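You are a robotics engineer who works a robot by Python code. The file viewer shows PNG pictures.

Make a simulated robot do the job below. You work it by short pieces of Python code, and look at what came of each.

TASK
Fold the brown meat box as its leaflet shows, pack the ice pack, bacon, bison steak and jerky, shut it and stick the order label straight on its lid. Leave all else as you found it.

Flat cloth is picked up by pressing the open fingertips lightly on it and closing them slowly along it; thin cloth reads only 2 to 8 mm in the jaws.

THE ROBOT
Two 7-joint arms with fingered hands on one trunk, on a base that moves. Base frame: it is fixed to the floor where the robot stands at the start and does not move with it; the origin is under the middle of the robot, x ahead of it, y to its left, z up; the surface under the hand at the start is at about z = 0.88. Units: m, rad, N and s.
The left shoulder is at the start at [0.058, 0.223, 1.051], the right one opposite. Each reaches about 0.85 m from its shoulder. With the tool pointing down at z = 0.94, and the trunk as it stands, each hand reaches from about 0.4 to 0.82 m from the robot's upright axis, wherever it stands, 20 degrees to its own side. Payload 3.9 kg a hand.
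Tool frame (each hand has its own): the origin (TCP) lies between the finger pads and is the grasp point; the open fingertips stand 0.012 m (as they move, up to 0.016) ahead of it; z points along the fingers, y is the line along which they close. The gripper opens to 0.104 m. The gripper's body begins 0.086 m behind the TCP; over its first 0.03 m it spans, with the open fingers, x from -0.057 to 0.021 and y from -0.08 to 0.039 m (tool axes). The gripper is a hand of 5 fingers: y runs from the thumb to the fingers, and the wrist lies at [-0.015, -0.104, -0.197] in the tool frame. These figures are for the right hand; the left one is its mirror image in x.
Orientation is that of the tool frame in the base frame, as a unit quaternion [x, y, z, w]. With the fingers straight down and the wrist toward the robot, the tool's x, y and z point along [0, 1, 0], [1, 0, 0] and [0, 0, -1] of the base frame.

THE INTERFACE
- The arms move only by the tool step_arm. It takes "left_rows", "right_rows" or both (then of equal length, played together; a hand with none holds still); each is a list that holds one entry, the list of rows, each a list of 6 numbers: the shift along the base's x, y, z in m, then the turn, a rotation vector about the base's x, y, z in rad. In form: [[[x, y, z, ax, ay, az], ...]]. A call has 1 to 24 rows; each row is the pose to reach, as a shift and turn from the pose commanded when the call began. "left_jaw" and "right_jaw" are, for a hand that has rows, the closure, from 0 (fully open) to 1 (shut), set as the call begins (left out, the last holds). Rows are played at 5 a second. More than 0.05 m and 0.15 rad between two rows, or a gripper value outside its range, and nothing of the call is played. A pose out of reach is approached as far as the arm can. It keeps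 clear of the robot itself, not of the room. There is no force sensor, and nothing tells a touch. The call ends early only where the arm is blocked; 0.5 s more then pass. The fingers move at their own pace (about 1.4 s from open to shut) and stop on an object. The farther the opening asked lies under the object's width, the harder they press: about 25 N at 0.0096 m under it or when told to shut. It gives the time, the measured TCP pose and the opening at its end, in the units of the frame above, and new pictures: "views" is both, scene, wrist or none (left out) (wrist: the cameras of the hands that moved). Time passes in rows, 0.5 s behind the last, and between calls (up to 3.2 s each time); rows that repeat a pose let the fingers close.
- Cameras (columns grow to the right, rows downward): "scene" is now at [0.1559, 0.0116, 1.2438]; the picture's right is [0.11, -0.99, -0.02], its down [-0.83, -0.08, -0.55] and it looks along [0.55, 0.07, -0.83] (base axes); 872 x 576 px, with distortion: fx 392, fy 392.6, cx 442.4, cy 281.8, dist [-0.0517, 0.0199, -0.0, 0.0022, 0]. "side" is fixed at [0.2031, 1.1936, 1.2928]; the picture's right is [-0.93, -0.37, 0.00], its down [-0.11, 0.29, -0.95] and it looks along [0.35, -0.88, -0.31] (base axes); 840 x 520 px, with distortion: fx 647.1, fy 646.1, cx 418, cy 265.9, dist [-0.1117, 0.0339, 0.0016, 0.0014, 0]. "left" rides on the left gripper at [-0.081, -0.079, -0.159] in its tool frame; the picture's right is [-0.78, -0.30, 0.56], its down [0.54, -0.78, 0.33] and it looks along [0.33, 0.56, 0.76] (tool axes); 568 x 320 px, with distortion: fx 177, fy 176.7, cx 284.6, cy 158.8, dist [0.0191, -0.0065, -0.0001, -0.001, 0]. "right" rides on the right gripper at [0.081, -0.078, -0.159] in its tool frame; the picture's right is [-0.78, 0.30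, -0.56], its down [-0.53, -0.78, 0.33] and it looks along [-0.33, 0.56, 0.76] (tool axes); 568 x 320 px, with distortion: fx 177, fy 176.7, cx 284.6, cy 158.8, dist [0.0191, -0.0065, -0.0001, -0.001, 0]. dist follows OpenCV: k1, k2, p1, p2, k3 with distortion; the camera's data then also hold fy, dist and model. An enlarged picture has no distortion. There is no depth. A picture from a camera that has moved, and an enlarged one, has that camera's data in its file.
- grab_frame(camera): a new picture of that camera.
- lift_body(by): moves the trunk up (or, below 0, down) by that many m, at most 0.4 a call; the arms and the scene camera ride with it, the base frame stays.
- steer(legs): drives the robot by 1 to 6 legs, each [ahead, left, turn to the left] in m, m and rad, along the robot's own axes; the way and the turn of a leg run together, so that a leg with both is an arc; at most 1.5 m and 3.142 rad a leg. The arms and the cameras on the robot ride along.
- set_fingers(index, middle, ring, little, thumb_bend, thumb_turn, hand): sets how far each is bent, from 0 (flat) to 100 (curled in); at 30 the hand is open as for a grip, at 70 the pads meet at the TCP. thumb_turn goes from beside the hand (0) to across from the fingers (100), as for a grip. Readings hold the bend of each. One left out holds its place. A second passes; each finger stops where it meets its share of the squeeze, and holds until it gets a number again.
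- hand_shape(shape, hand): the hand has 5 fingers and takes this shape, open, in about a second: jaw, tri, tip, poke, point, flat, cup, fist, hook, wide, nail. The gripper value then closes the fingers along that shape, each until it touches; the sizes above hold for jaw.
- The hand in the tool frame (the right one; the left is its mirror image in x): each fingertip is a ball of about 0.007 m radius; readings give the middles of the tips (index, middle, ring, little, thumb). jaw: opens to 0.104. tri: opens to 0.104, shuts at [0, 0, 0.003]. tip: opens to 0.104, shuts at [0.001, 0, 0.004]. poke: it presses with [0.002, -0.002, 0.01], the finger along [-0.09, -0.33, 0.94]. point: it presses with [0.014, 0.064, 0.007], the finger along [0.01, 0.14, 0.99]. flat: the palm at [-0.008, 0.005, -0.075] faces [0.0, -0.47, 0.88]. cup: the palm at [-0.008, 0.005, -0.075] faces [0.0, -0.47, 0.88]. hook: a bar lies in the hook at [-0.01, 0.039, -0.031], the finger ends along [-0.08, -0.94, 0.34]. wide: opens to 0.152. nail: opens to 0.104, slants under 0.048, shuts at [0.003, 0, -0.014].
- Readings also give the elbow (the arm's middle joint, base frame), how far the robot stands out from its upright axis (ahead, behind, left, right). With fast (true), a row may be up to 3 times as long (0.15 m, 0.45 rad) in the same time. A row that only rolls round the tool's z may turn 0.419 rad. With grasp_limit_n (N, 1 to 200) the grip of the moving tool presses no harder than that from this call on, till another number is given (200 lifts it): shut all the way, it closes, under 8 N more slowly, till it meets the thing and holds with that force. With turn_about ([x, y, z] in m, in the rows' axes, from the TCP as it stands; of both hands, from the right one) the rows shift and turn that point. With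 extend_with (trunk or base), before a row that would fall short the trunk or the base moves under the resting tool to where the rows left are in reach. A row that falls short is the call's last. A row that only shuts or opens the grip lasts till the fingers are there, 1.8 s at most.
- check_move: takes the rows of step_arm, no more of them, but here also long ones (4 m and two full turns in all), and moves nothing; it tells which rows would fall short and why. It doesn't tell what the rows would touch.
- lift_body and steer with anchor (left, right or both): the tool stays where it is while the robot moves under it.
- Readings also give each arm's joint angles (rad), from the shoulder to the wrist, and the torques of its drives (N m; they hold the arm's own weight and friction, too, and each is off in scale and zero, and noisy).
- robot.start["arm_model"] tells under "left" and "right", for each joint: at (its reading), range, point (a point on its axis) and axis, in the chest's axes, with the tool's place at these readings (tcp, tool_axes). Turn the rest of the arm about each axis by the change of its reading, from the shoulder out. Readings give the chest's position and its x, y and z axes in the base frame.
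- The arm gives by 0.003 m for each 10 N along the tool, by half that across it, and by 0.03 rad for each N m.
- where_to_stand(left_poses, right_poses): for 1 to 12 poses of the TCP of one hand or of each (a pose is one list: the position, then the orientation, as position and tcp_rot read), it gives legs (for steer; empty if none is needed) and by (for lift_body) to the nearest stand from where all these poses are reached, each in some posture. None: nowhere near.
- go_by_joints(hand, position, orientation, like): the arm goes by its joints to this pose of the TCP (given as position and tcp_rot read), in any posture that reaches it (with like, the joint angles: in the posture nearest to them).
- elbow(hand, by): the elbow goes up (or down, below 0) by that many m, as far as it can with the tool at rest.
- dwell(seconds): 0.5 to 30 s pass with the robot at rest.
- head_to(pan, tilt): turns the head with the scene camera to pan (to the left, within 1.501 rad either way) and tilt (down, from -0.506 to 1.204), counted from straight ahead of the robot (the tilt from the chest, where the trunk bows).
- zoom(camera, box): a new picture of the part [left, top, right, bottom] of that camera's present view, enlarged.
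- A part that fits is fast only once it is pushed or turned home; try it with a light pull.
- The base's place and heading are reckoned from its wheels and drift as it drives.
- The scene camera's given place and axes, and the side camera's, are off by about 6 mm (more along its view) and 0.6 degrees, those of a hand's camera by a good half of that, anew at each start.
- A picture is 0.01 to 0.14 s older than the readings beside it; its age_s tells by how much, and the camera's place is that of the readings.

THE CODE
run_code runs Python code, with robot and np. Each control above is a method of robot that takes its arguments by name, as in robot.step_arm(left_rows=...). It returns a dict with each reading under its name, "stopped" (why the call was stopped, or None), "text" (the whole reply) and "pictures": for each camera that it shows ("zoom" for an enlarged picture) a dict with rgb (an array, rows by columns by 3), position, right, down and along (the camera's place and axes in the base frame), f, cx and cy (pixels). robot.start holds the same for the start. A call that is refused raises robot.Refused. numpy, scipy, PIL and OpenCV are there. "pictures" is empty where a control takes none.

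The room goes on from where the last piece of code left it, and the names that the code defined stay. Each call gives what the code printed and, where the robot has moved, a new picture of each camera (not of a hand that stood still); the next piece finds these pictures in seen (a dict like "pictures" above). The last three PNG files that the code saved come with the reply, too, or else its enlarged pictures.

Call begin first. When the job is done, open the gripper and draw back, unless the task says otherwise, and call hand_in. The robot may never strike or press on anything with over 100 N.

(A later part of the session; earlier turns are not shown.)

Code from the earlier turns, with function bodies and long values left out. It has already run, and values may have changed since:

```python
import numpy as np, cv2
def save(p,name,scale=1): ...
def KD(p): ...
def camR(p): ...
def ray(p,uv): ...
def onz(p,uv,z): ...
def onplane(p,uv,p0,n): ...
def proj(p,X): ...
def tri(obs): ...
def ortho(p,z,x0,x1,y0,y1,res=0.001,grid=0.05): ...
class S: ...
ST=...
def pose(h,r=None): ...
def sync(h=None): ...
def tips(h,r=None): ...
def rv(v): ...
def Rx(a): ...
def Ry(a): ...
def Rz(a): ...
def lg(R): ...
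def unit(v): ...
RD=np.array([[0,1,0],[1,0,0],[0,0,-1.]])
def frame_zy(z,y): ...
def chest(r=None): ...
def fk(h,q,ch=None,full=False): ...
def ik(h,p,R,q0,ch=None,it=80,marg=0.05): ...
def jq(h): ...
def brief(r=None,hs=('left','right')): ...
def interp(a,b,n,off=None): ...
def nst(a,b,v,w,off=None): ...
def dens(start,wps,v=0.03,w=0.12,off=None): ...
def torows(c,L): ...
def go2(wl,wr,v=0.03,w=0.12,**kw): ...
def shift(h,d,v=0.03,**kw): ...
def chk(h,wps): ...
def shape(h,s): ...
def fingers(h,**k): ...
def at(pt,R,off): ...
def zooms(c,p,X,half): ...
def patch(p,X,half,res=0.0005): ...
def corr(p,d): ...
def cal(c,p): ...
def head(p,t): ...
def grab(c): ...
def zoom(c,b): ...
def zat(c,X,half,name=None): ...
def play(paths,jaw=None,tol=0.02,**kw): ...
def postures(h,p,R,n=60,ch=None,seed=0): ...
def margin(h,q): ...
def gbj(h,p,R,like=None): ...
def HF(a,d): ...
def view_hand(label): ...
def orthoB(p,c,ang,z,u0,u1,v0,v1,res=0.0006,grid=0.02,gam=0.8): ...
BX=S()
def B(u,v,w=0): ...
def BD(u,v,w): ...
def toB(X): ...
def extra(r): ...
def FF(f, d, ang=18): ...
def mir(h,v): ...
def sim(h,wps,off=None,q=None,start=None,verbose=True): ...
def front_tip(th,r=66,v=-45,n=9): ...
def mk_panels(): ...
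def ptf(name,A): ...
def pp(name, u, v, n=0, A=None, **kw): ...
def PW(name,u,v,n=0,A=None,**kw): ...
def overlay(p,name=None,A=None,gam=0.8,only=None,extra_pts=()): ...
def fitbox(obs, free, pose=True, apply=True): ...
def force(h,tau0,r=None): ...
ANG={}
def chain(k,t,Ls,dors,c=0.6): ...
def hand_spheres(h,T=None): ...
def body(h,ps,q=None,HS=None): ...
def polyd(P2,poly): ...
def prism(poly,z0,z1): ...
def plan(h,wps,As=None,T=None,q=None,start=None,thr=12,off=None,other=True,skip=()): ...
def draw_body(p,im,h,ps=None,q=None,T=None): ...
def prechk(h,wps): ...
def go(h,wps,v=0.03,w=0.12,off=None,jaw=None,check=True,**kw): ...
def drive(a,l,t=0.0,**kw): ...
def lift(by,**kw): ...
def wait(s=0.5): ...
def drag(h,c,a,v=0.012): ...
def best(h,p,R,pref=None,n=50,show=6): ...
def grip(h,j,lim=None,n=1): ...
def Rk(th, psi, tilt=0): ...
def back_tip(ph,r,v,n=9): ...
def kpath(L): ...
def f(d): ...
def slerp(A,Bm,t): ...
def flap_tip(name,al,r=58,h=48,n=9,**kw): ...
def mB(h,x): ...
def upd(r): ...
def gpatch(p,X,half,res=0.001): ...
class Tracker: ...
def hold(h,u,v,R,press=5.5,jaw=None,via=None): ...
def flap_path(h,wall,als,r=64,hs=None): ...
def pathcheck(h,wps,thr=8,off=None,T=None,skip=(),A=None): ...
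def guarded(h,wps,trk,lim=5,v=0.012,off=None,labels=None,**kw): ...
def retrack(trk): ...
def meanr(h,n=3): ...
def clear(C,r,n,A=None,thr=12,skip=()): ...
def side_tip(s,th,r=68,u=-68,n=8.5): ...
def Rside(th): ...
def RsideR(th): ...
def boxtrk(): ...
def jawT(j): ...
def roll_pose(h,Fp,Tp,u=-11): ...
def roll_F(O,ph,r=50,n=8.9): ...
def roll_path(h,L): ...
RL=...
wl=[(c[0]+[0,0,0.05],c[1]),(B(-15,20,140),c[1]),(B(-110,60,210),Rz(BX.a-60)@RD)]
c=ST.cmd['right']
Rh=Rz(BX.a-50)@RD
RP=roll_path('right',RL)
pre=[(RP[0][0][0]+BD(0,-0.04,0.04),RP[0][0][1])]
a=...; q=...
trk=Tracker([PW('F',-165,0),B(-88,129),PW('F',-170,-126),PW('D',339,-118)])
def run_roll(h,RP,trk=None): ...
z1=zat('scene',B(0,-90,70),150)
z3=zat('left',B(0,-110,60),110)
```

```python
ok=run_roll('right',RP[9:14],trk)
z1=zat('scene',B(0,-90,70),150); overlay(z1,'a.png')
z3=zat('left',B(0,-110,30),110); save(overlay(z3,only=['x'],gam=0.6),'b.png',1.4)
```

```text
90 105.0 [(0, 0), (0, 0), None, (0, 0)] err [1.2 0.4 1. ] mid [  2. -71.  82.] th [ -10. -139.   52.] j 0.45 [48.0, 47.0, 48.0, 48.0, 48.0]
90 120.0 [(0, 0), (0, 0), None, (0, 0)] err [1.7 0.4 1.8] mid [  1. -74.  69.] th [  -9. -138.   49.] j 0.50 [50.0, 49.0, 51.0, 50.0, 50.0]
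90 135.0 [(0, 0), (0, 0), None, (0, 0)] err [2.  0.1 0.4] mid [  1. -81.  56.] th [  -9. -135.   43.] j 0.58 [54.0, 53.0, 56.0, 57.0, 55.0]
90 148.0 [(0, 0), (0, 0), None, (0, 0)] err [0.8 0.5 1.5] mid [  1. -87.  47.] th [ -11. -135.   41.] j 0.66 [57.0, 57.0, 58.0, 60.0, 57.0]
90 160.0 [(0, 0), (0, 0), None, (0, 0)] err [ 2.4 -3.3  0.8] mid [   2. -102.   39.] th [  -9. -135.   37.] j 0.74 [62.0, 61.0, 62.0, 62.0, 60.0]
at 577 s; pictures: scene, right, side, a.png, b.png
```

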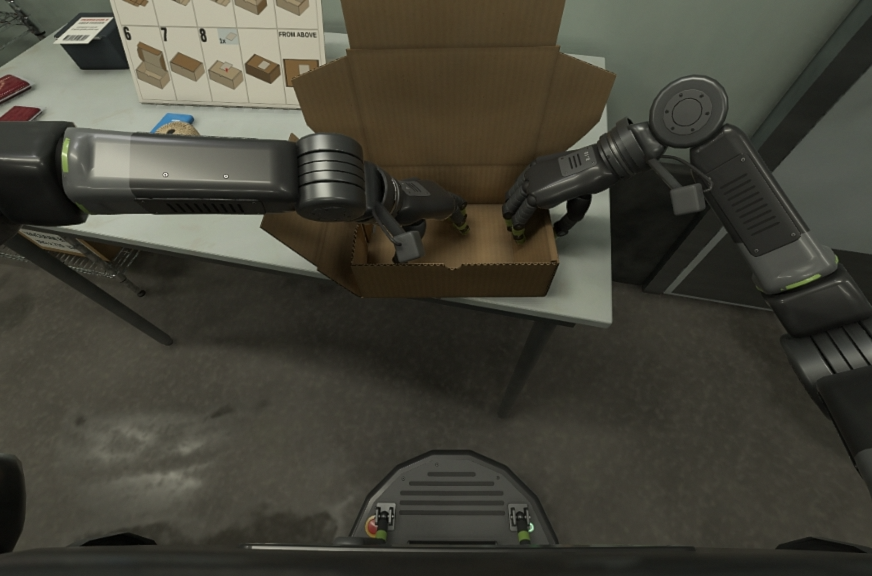

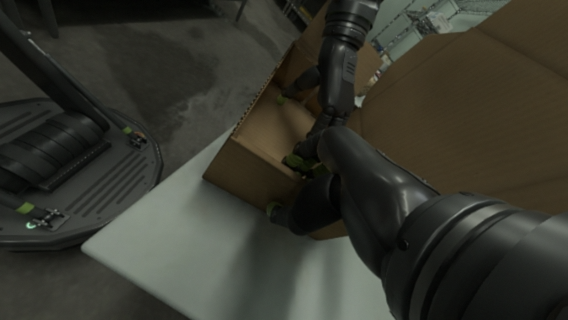

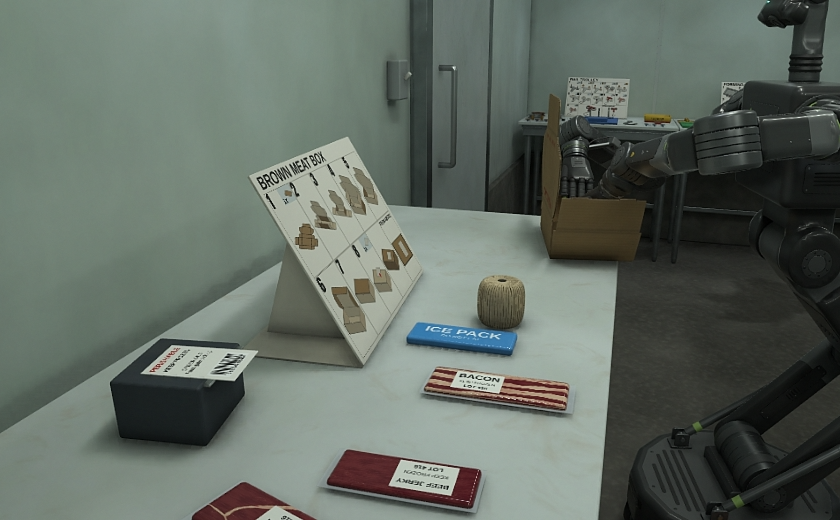

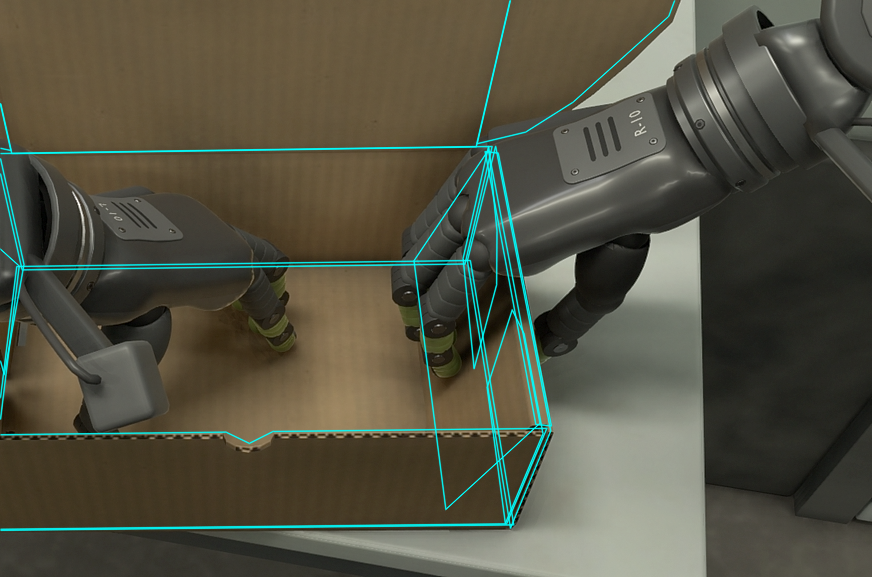

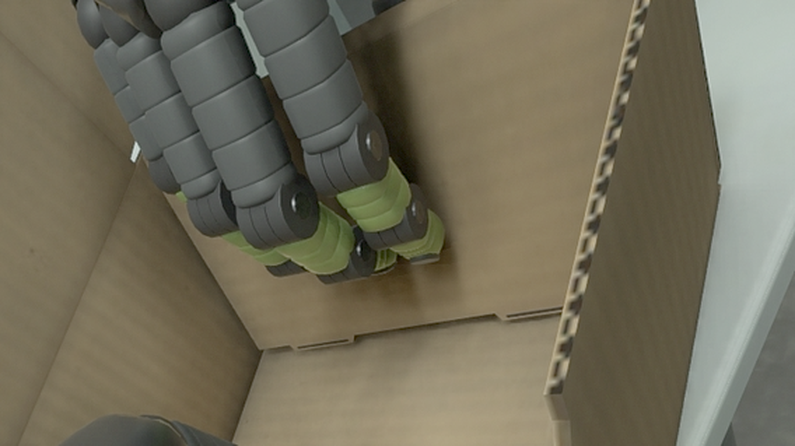

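```python
ok=run_roll('right',RP[14:],trk)
z3=zat('left',B(0,-110,20),110); save(overlay(z3,only=['x'],gam=0.6),'a.png',1.4)
grip('right',1.0); wait(0.5); print(np.round(toB(tips('right')),0))
z3=zat('left',B(0,-110,20),110); save(overlay(z3,only=['x'],gam=0.6),'b.png',1.4)
z1=zat('scene',B(0,-110,40),90); overlay(z1,'c.png',only=['x'],gam=0.6)
```

```text
90 170.0 [(0, 0), (0, 0), None, (0, 0)] err [1.9 1.2 2.2] mid [   1. -101.   36.] th [ -10. -135.   36.] j 0.82 [61.0, 61.0, 61.0, 64.0, 61.0]
90 180.0 [(0, 0), (0, 0), None, (0, 0)] err [1.6 4.  4.2] mid [   1. -102.   35.] th [  -9. -136.   37.] j 0.90 [62.0, 61.0, 62.0, 66.0, 63.0]
grip right 0.0197 [62.0, 61.0, 62.0, 66.0, 63.0, 100.0]
[[ -15. -104.   35.]
 [   1. -103.   35.]
 [  17. -103.   39.]
 [  34. -107.   50.]
 [  -9. -134.   36.]]
at 585 s; pictures: scene, right, side, a.png, b.png, c.png
```

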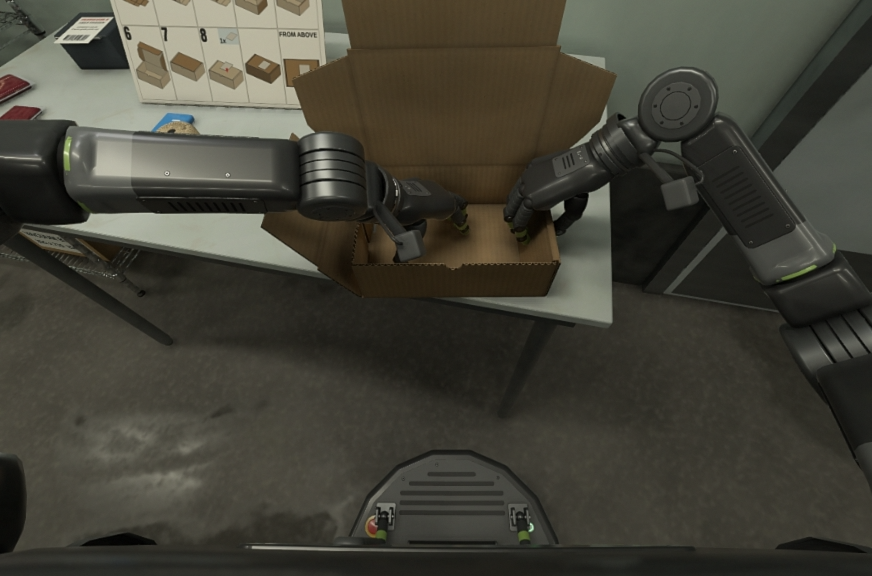

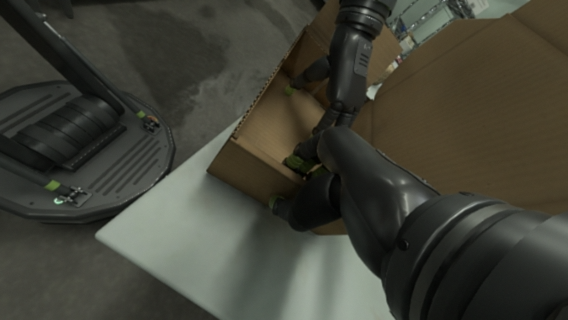

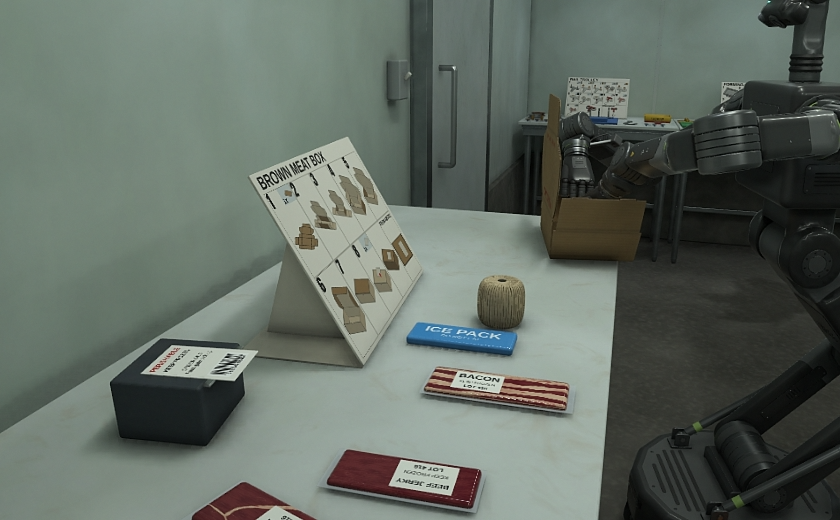

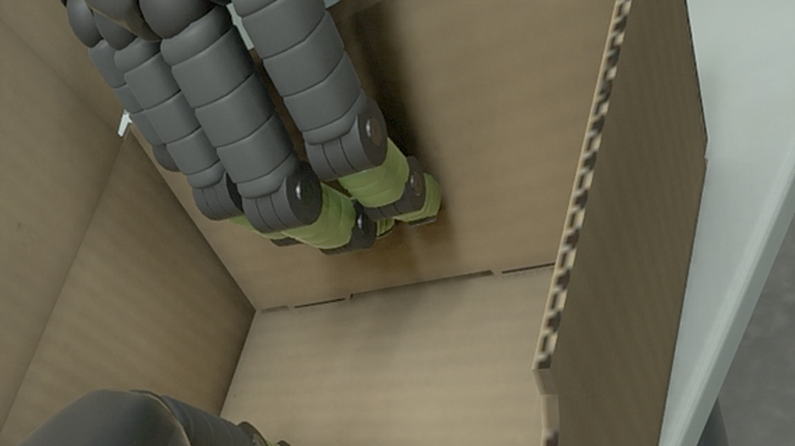

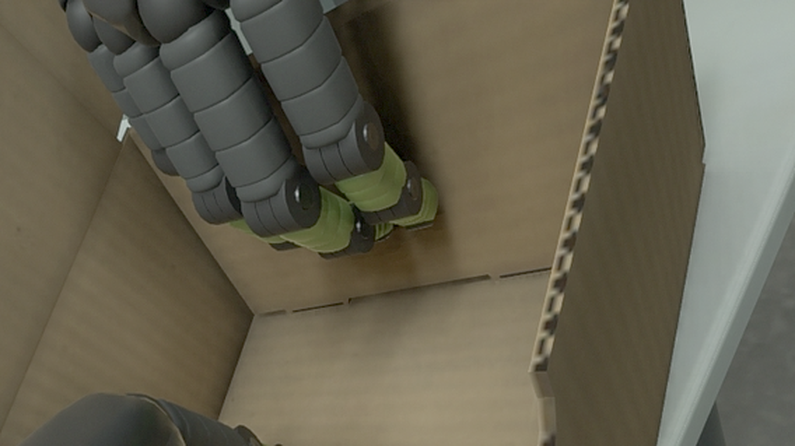

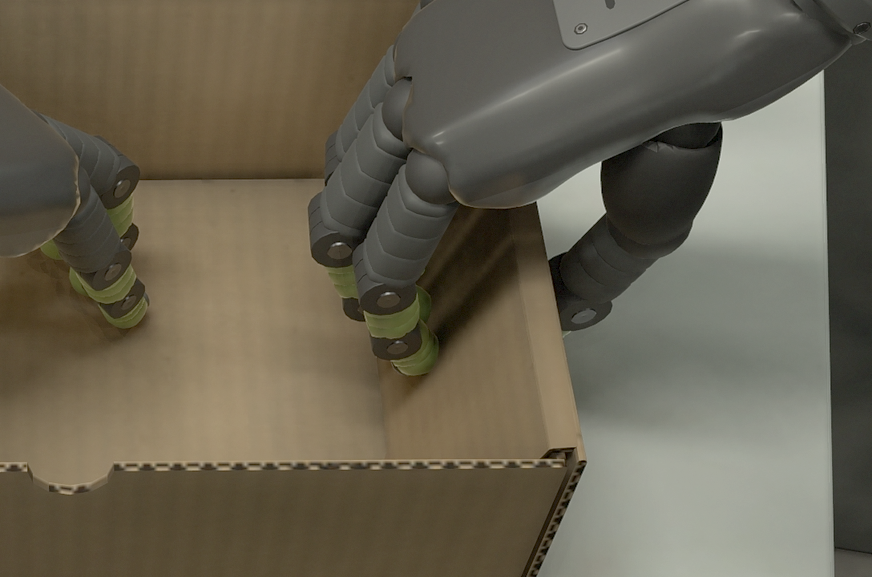

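```python
z1=zat('scene',B(-86,-125,78),30); overlay(z1,'a.png',only=['x'],gam=0.6)
z3=zat('left',B(45,-110,2),45); save(overlay(z3,only=['x'],gam=0.6),'b.png',1.4)
z4=zat('right',B(-86,-125,78),40); save(overlay(z4,only=['x'],gam=0.6),'c.png',1.4)
```

```text
at 590 s; pictures: a.png, b.png, c.png
```

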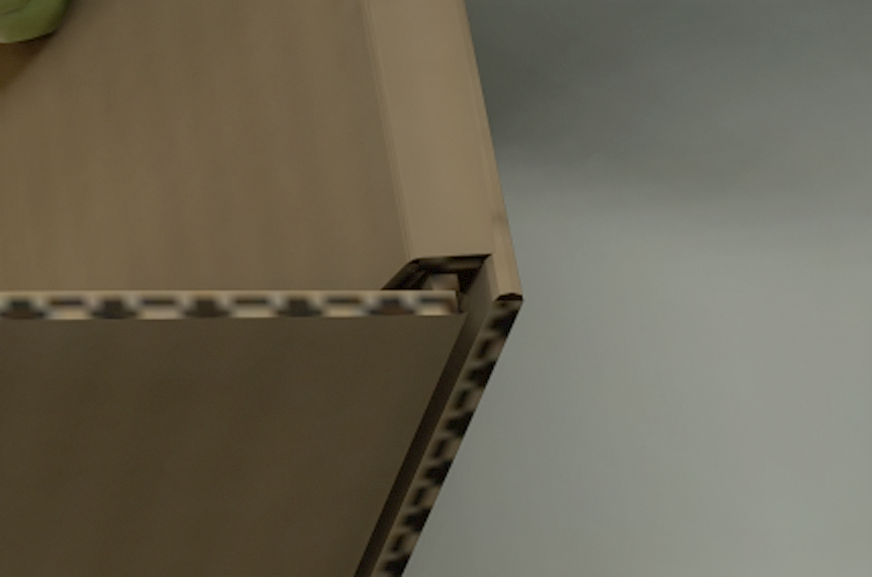

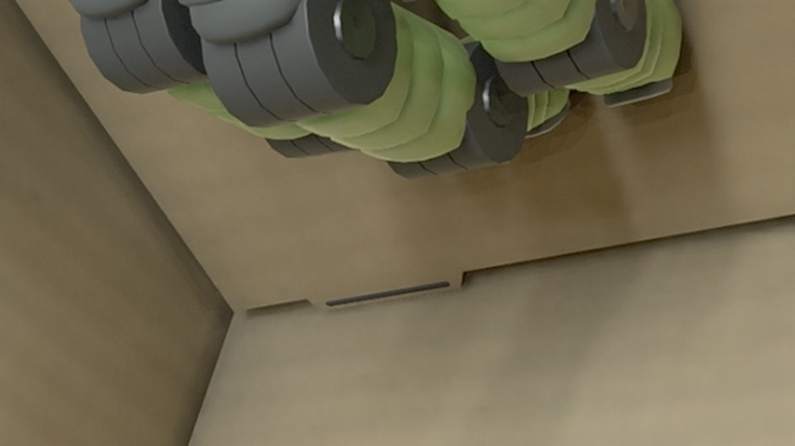

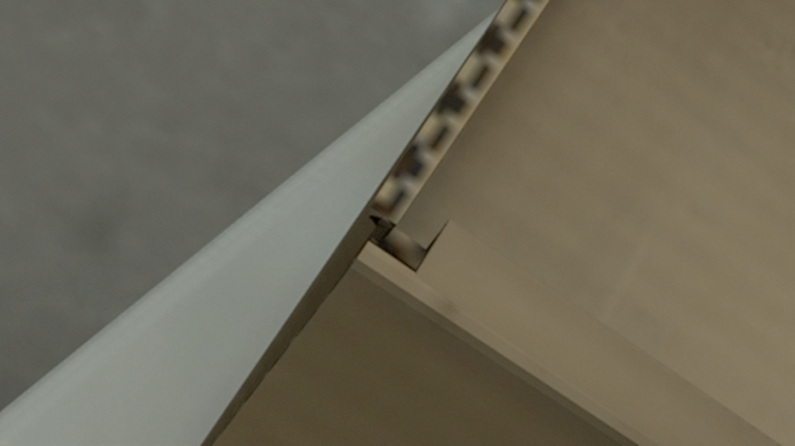

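```python
t0=ST.r['right_joint torques']
for i in range(5):
    shift('right',[0,0,0.002],v=0.004); T=toB(tips('right'))
    print(i,ST.r['right_opening'],np.round(T[1],1),np.round(T[4],1),'err',np.round(toB(pose('right')[0])-toB(ST.cmd['right'][0]),1),'F',np.round(force('right',t0)@Rz(BX.a),1))
z3=zat('left',B(0,-110,20),110); save(overlay(z3,only=['x'],gam=0.6),'b.png',1.4)
```

```text
0 0.0198 [   1.4 -103.1   34.8] [  -9.  -133.9   36.4] err [1.6 3.8 2.3] F [-0.1 -1.8 -3.6]
1 0.0196 [   0.  -103.5   36.3] [ -10.4 -134.2   37.9] err [0.3 3.4 1.8] F [ 0.7 -0.7 -8.2]
2 0.0193 [   0.1 -104.    36.4] [ -10.4 -136.1   38.9] err [0.3 2.9 0. ] F [  0.4  -1.  -10.8]
3 0.019 [   2.1 -105.6   36.3] [  -8.6 -136.1   38.5] err [ 2.1  2.8 -2.5] F [  0.2  -2.3 -14.3]
4 0.0183 [   1.5 -105.8   37.3] [ -10.3 -133.7   39. ] err [ 0.9  3.3 -4.8] F [  0.9  -2.1 -16.1]
at 597 s; pictures: scene, right, side, b.png
```

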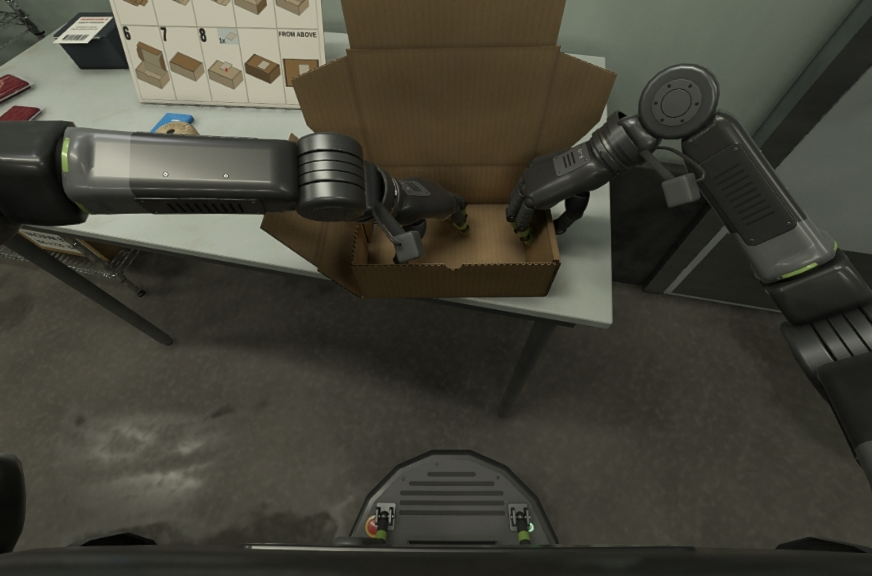

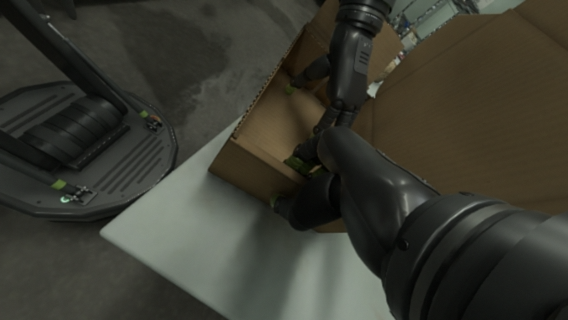

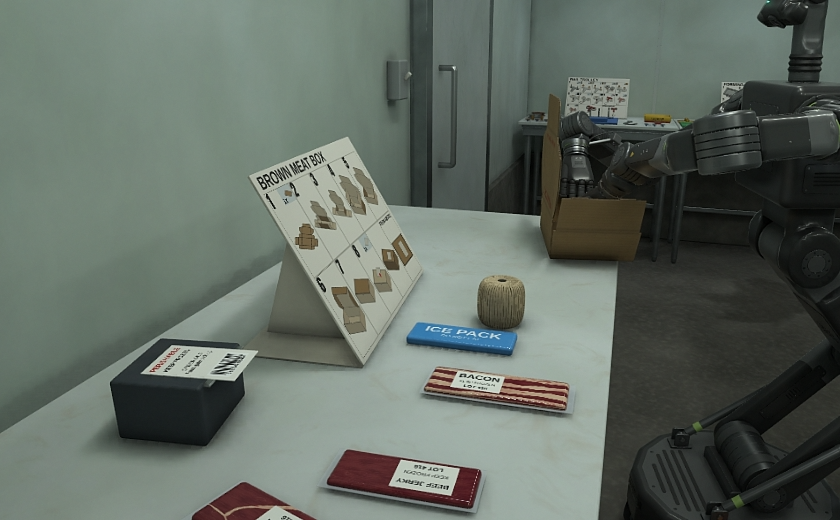

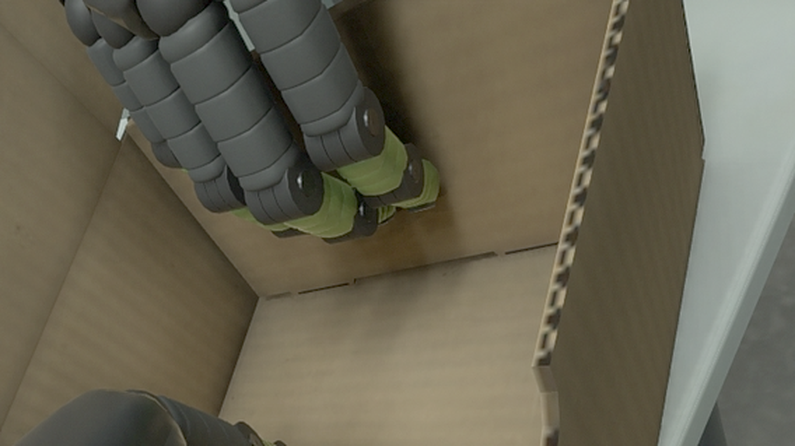

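```python
ps,j=roll_pose('right',(100,37),(140,37)); print(j)
go('right',[ps],v=0.004,jaw=j,check=False); wait(0.5)
ps,j=roll_pose('right',(98,15),(140,15)); print(j); plan('right',[ps],[{'Sr':85,'Ir':85}],T=jawT(j),thr=6)
go('right',[ps],v=0.005,jaw=j,check=False); print(np.round(toB(tips('right')),0)[[0,1,2,4]])
ps,j=roll_pose('right',(104,15.5),(138,15.5))
go('right',[ps],v=0.005,jaw=1.0,check=False); wait(1); print(ST.r['right_opening'],np.round(toB(tips('right')),0)[[0,1,2,4]],np.round(toB(pose('right')[0])-toB(ST.cmd['right'][0]),1))
z3=zat('left',B(0,-110,20),110); save(overlay(z3,only=['x'],gam=0.6),'b.png',1.4)
```

```text
0.7560975609756097
0.7365853658536587
0 [ 0.8  0.6 -0.7  1.7  1.4 -1.5 -0.8] m0.47  Fr:thT 4  Or:thT 2,th3 6  Ir:idxT 3,midT 3,ringT 5 
[[ -16.  -97.   15.]
 [   1.  -97.   15.]
 [  17.  -98.   19.]
 [ -10. -139.   16.]]
0.0085 [[ -16. -114.   14.]
 [  -0. -112.   15.]
 [  18. -112.   17.]
 [ -11. -132.   15.]] [ 1.1 -1.4 -1.5]
at 607 s; pictures: scene, right, side, b.png
```

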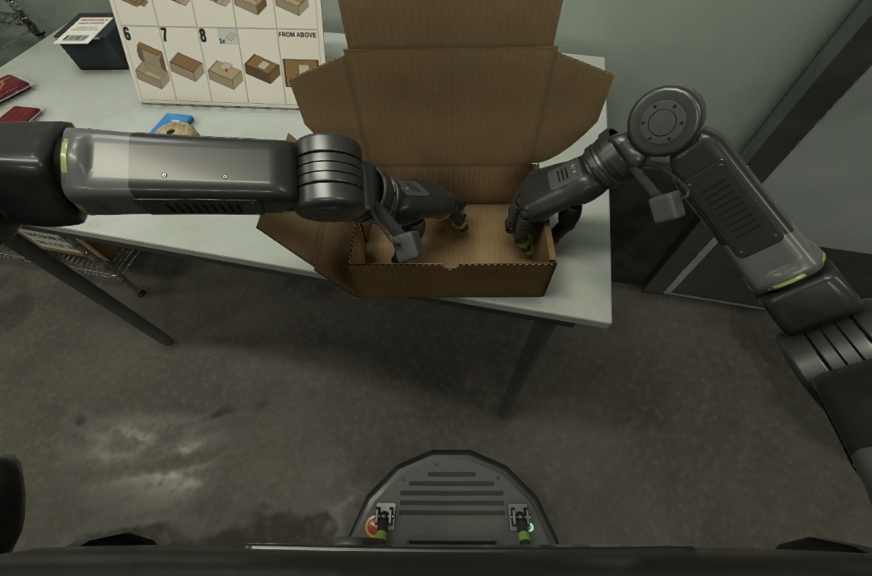

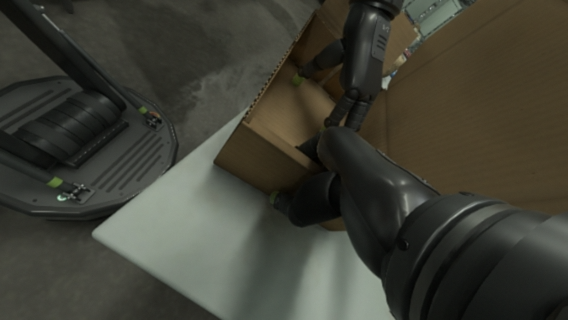

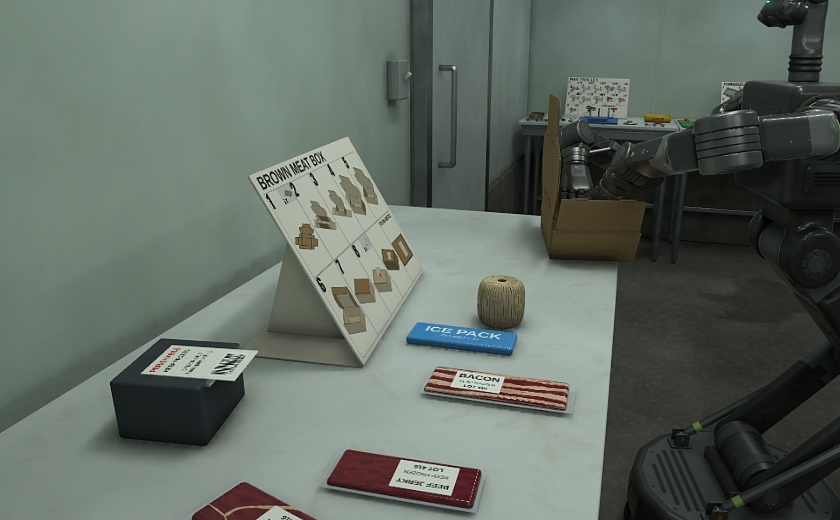

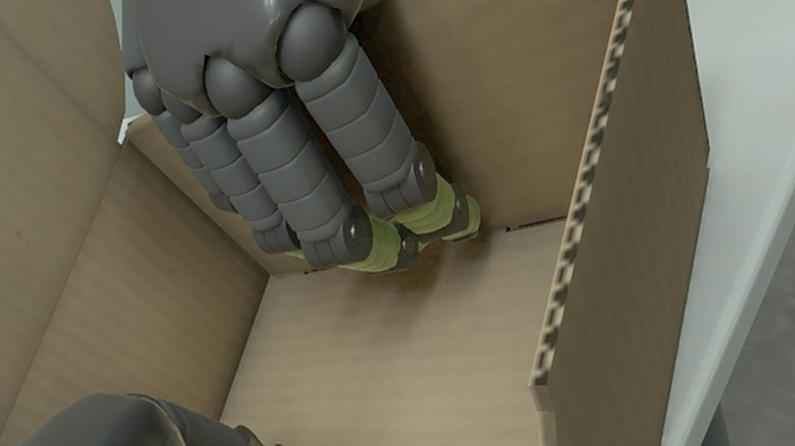

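```python
ANG.update(Or=90,Sr=90,Ir=90,Kr=90,Fr=90)
grip('right',0.68); wait(0.5)
shift('right',[0,0,0.10],v=0.015)
z3=zat('left',B(0,-118,5),70); save(overlay(z3,only=['x'],gam=0.6),'b.png',1.4)
z1=zat('scene',B(0,-50,50),170); overlay(z1,'a.png')
```

```text
grip right 0.0333 [58.0, 57.0, 57.0, 57.0, 56.0, 100.0]
at 616 s; pictures: scene, right, side, b.png, a.png
```

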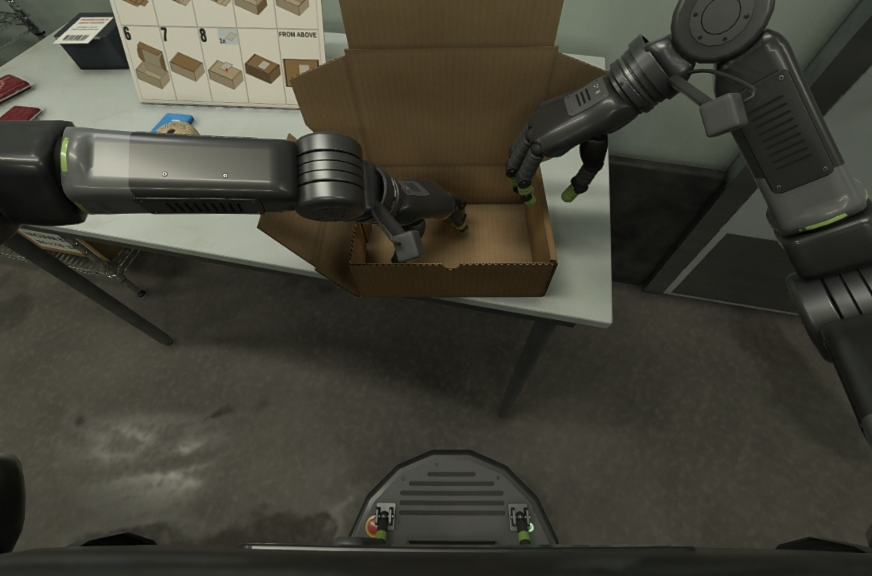

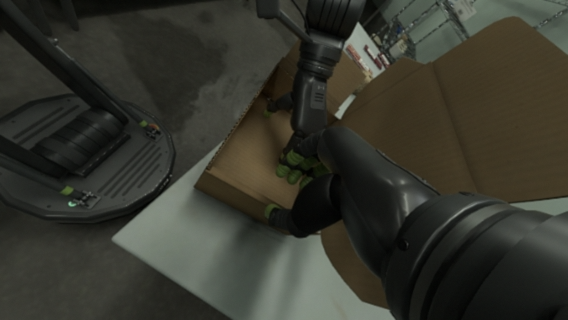

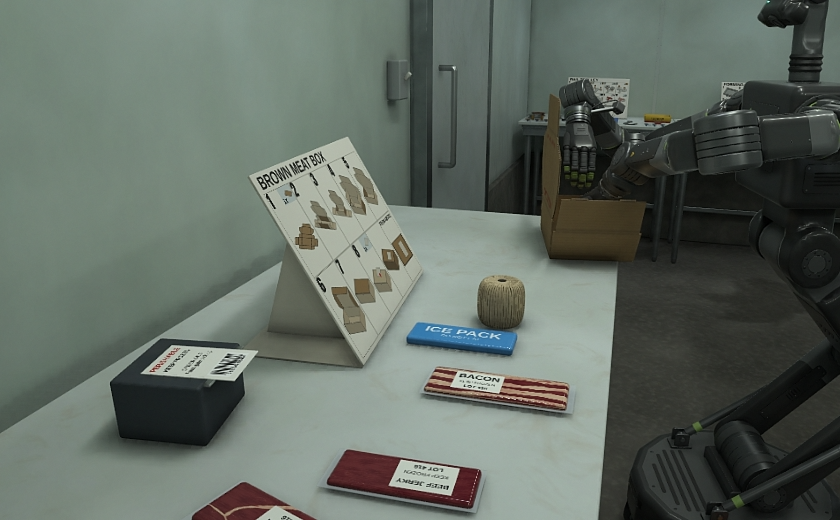

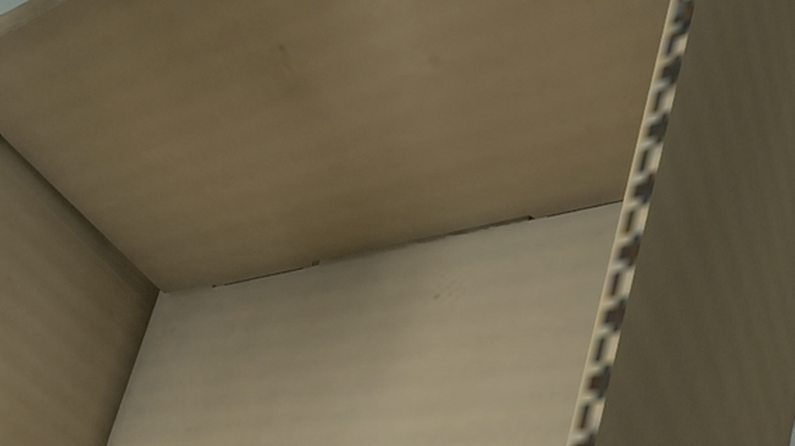

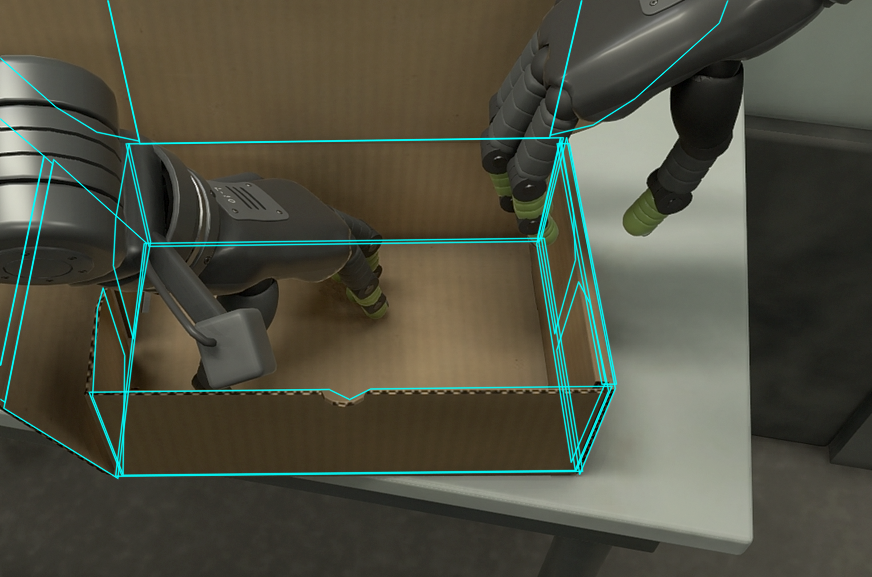

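```python
c=ST.cmd['left']
RPl=roll_path('left',RL)
pre=[(RPl[0][0][0]+BD(0,0.045,0.04),RPl[0][0][1])]
wl=[(c[0]+[0,0,0.05],c[1]),(B(-15,40,150),c[1]),(B(-20,150,215),Rz(BX.a-70)@Ry(-10)@RD),(B(-15,290,215),slerp(Rz(BX.a-90)@RD,pre[0][1],0.6)),pre[0]]
pathcheck('left',wl[1:],thr=10); plan('left',wl); go('left',wl,jaw=None)
z1=zat('scene',B(0,0,60),200); overlay(z1,'a.png')
```

```text
step 0 [-10.  33.   9.] floor:midT -3,idxT -1,thT 0  table:midT -1,idxT 2,thT 3
  step 1 [-11.  33.  21.] floor:midT 8
0 [ 1.7  0.6 -1.8  2.   1.2 -0.8  0.7] m0.52   
1 [ 1.9  0.7 -1.7  2.   1.5 -0.9  0.6] m0.49   
2 [ 1.8  1.1 -1.5  1.9  2.1 -1.  -0.4] m0.49   
3 [ 1.4  1.2 -1.3  1.4  2.8 -1.4 -1.4] m0.05   
4 [ 0.6  0.9 -0.5  1.1  2.8 -1.7 -1.6] m0.05
at 623 s; pictures: scene, left, side, a.png
```

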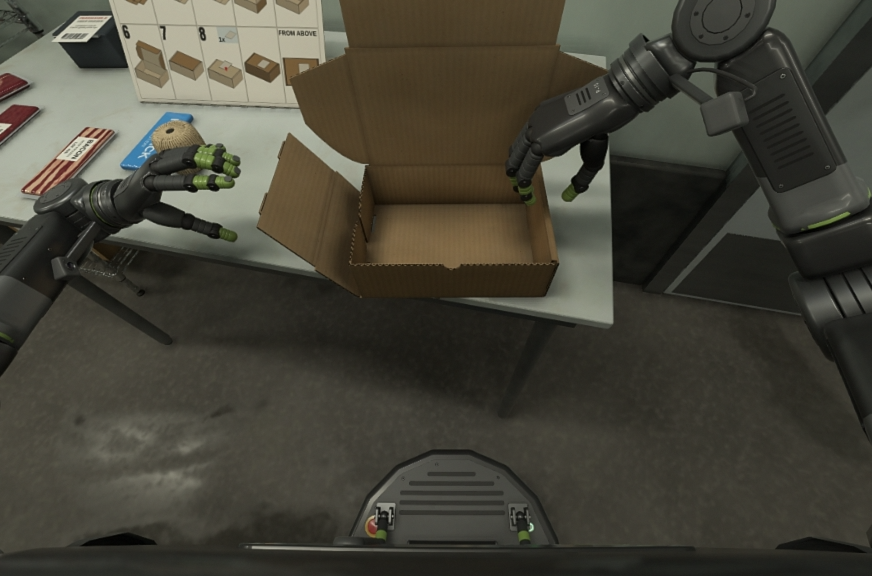

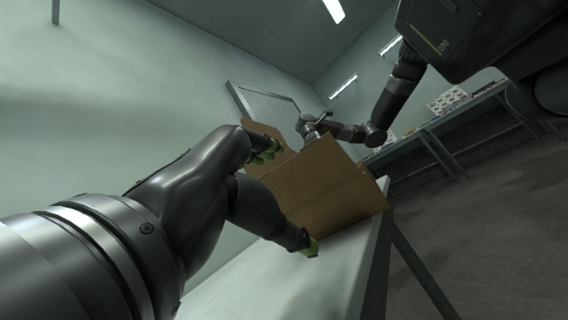

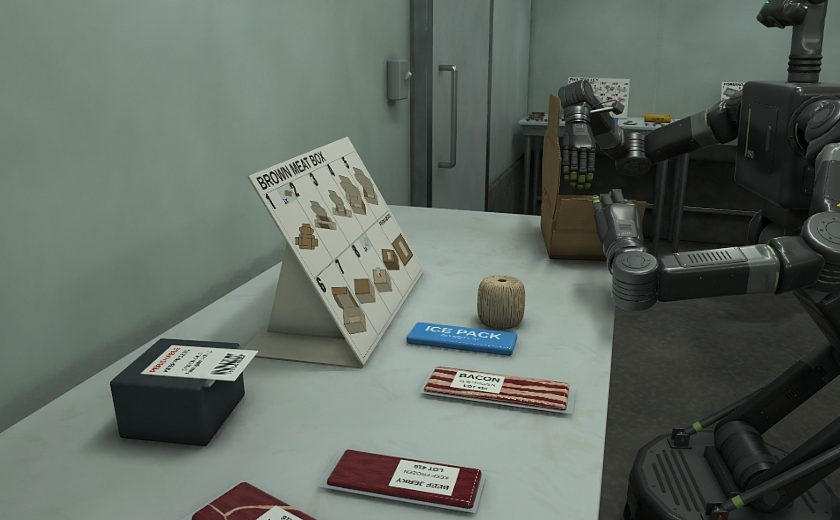

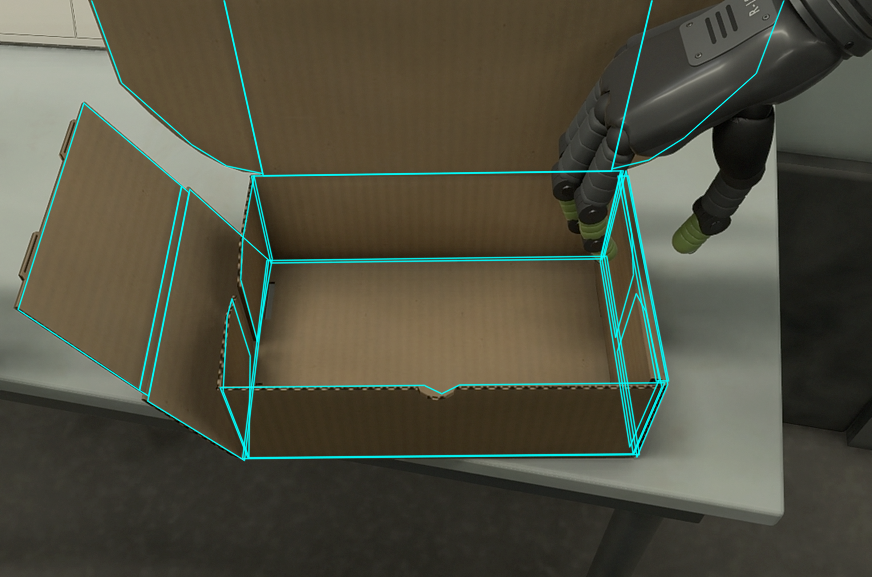

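```python
BX.c=B(-0.5,1.5,0)
Rh=Rz(BX.a+50)@RD
wr=[(B(-12,-110,140),ST.cmd['right'][1]),(B(-15,-40,140),Rh)]
pathcheck('right',wr+[(B(-10,-32,14),Rh)],thr=10)
go('right',wr,jaw=0.0); hold('right',-10,-32,Rh,press=15); print(clear(*body('right',pose('right'),jq('right')),thr=20))
RPl=roll_path('left',RL); prechk('left',[x[0] for x in RPl])
go('left',[RPl[0][0]],jaw=0.35,grasp_limit_n=200)
trk=Tracker([PW('F',-165,0),B(-88,-129),PW('F',-170,-126),PW('D',339,118)])
ok=run_roll('left',RPl[1:9],trk)
z1=zat('scene',B(0,90,70),150); overlay(z1,'a.png')
z3=zat('right',B(0,110,60),110); save(overlay(z3,only=['x']),'b.png',1.4)
```

```text
step 22 [-10. -32.  14.] floor:idxT 2,midT 3,thT 4  table:idxT 5,midT 5,thT 7
hold [-0.6 -2.9 24.3] [[21.0, 16.0, 6.0], [36.0, 7.0, 8.0], [-49.0, -75.0, 7.0]]
floor:thT -1,idxT -1,midT 1  K:litT 20  table:thT 2,idxT 2,midT 4
60 2.0 [(0, 0), (0, 0), (0, 0), (0, 0)] err [ 0.8 -0.1 -0. ] mid [  1. 204. 116.] th [ -9. 243.  43.] j 0.35 [44.0, 44.0, 44.0, 44.0, 44.0]
72 10.0 [(0, 0), (0, 0), (0, 0), (0, 0)] err [ 1.1 -0.9 -1.6] mid [  1. 170. 131.] th [ -9. 212.  59.] j 0.35 [44.0, 44.0, 44.0, 44.0, 44.0]
84 18.0 [(0, 0), (0, 0), (0, 0), (0, 0)] err [ 0.5  0.8 -1.3] mid [  1. 136. 137.] th [-10. 181.  68.] j 0.35 [44.0, 44.0, 44.0, 44.0, 44.0]
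90 30.0 [(0, 0), (0, 0), (0, 0), (0, 0)] err [-0.3  1.6 -1.2] mid [ -0. 111. 134.] th [-11. 161.  69.] j 0.35 [45.0, 44.0, 44.0, 44.0, 44.0]
90 45.0 [(0, 0), (0, 0), (0, 0), (0, 0)] err [ 0.8  2.4 -2. ] mid [  1. 100. 126.] th [-10. 155.  66.] j 0.35 [43.0, 45.0, 44.0, 44.0, 44.0]
90 60.0 [(0, 0), (0, 0), (0, 0), (0, 0)] err [ 0.6  2.1 -2. ] mid [  1.  88. 118.] th [-10. 150.  63.] j 0.35 [44.0, 44.0, 44.0, 44.0, 44.0]
90 75.0 [(0, 0), (0, 0), (0, 0), (0, 0)] err [1.2 1.2 0.6] mid [  2.  79. 109.] th [ -9. 147.  60.] j 0.35 [44.0, 44.0, 44.0, 44.0, 44.0]
90 90.0 [(0, 0), (0, 0), (0, 0), (0, 0)] err [0.2 2.7 1. ] mid [ 0. 76. 95.] th [-11. 141.  57.] j 0.41 [47.0, 47.0, 46.0, 47.0, 47.0]
at 645 s; pictures: scene, right, left, side, a.png, b.png
```

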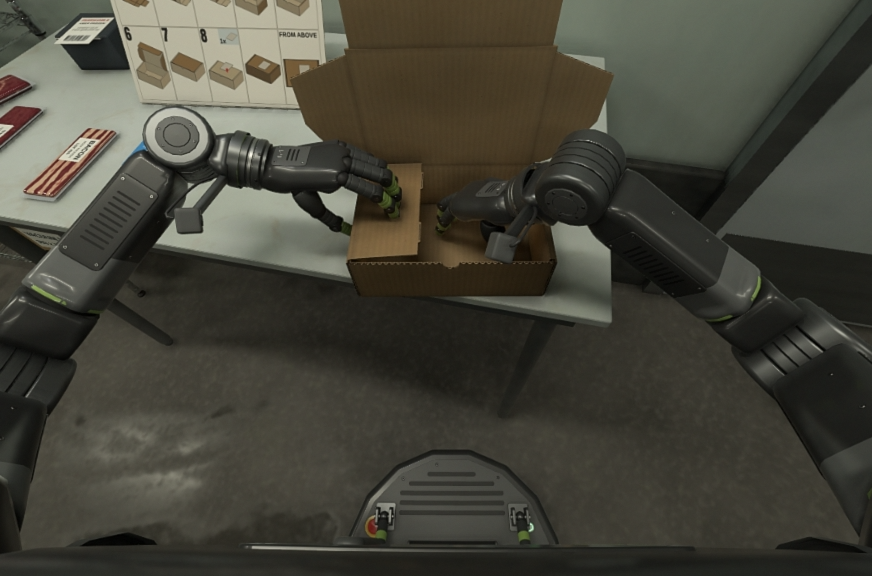

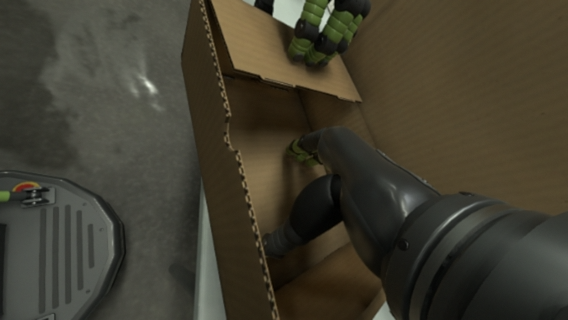

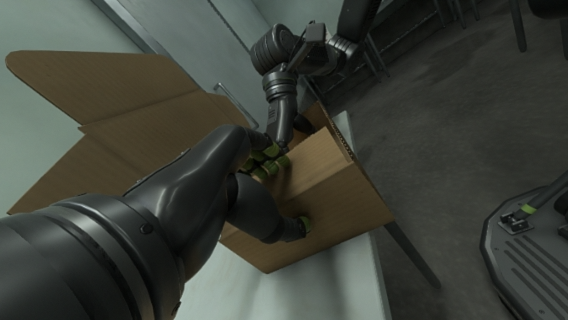

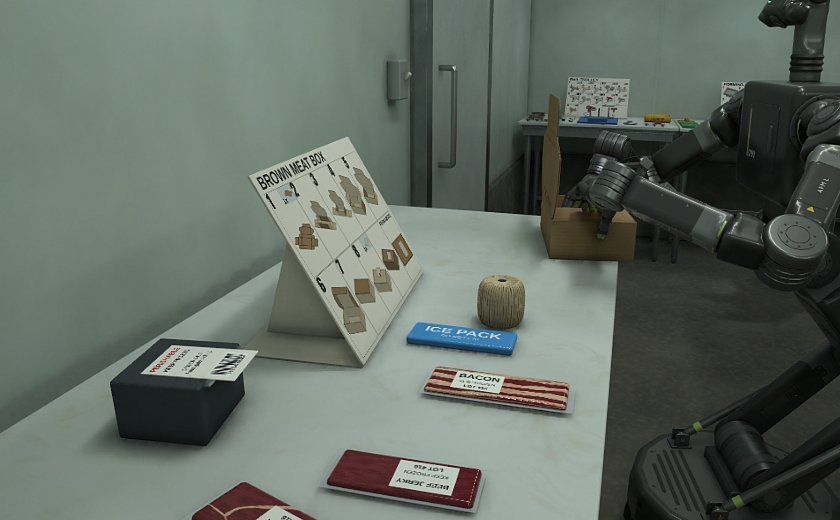

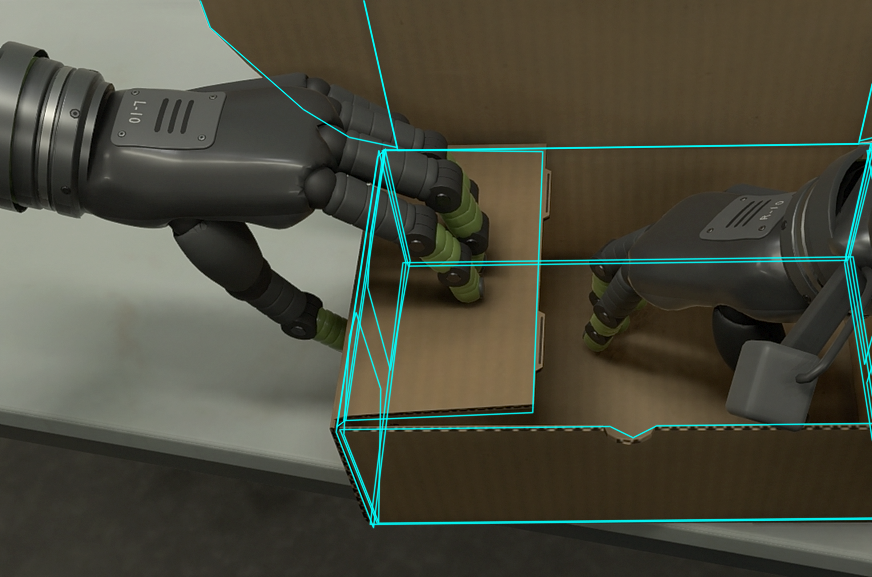

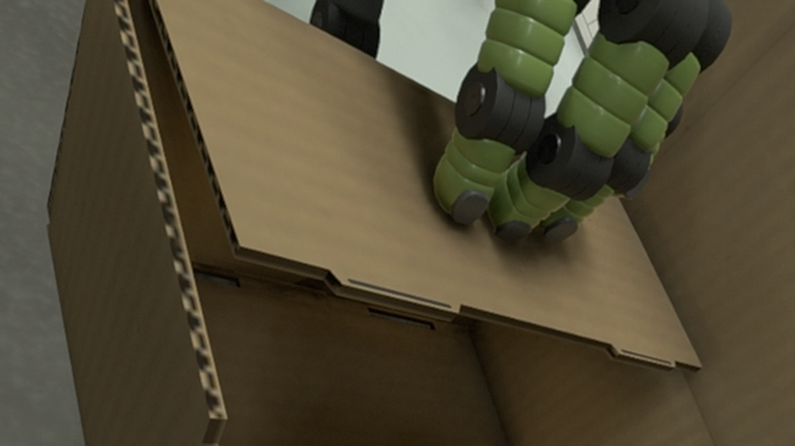

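```python
ok=run_roll('left',RPl[9:14],trk)
if ok:
    ps,j=roll_pose('left',(99,30),(138,30)); go('left',[ps],v=0.004,jaw=j,check=False)
    ps,j=roll_pose('left',(98,15),(139,15)); go('left',[ps],v=0.005,jaw=j,check=False); print(np.round(toB(tips('left')),0)[[0,1,2,4]])
    ps,j=roll_pose('left',(106,16),(138,16))
    go('left',[ps],v=0.005,jaw=1.0,check=False); wait(1); print(ST.r['left_opening'],np.round(toB(tips('left')),0)[[0,1,2,4]],np.round(toB(pose('left')[0])-toB(ST.cmd['left'][0]),1))
z3=zat('right',B(0,110,20),110); save(overlay(z3,only=['x'],gam=0.6),'b.png',1.4)
```

```text
90 105.0 [(0, 0), (0, 0), (0, 0), (0, 0)] err [1.3 0.6 1.8] mid [ 1. 75. 81.] th [ -9. 138.  55.] j 0.45 [49.0, 49.0, 53.0, 54.0, 51.0]
90 120.0 [(0, 0), (0, 0), (0, 0), (0, 0)] err [ 0.8  1.4 -0.1] mid [ 1. 78. 66.] th [-10. 138.  48.] j 0.50 [51.0, 51.0, 54.0, 55.0, 53.0]
90 135.0 [(0, 0), (0, 0), (0, 0), (0, 0)] err [0.9 0.4 2.2] mid [ 1. 82. 57.] th [-10. 136.  45.] j 0.58 [54.0, 54.0, 56.0, 58.0, 53.0]
90 148.0 [(0, 0), (0, 1), (0, 0), (0, 0)] err [0.9 1.4 2.2] mid [ 1. 91. 47.] th [-10. 137.  41.] j 0.66 [57.0, 58.0, 57.0, 60.0, 57.0]
90 160.0 [(0, 0), (0, 0), (0, 0), (0, 0)] err [2.4 3.9 0.3] mid [  2. 101.  39.] th [ -9. 137.  37.] j 0.74 [62.0, 62.0, 58.0, 61.0, 60.0]
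[[-16.  96.  19.]
 [  1.  96.  19.]
 [ 17.  96.  23.]
 [-10. 138.  20.]]
0.0212 [[-18. 105.  18.]
 [ -0. 105.  18.]
 [ 15. 104.  22.]
 [-12. 137.  18.]] [-1.3 -0.2  1.6]
at 660 s; pictures: scene, left, side, b.png
```

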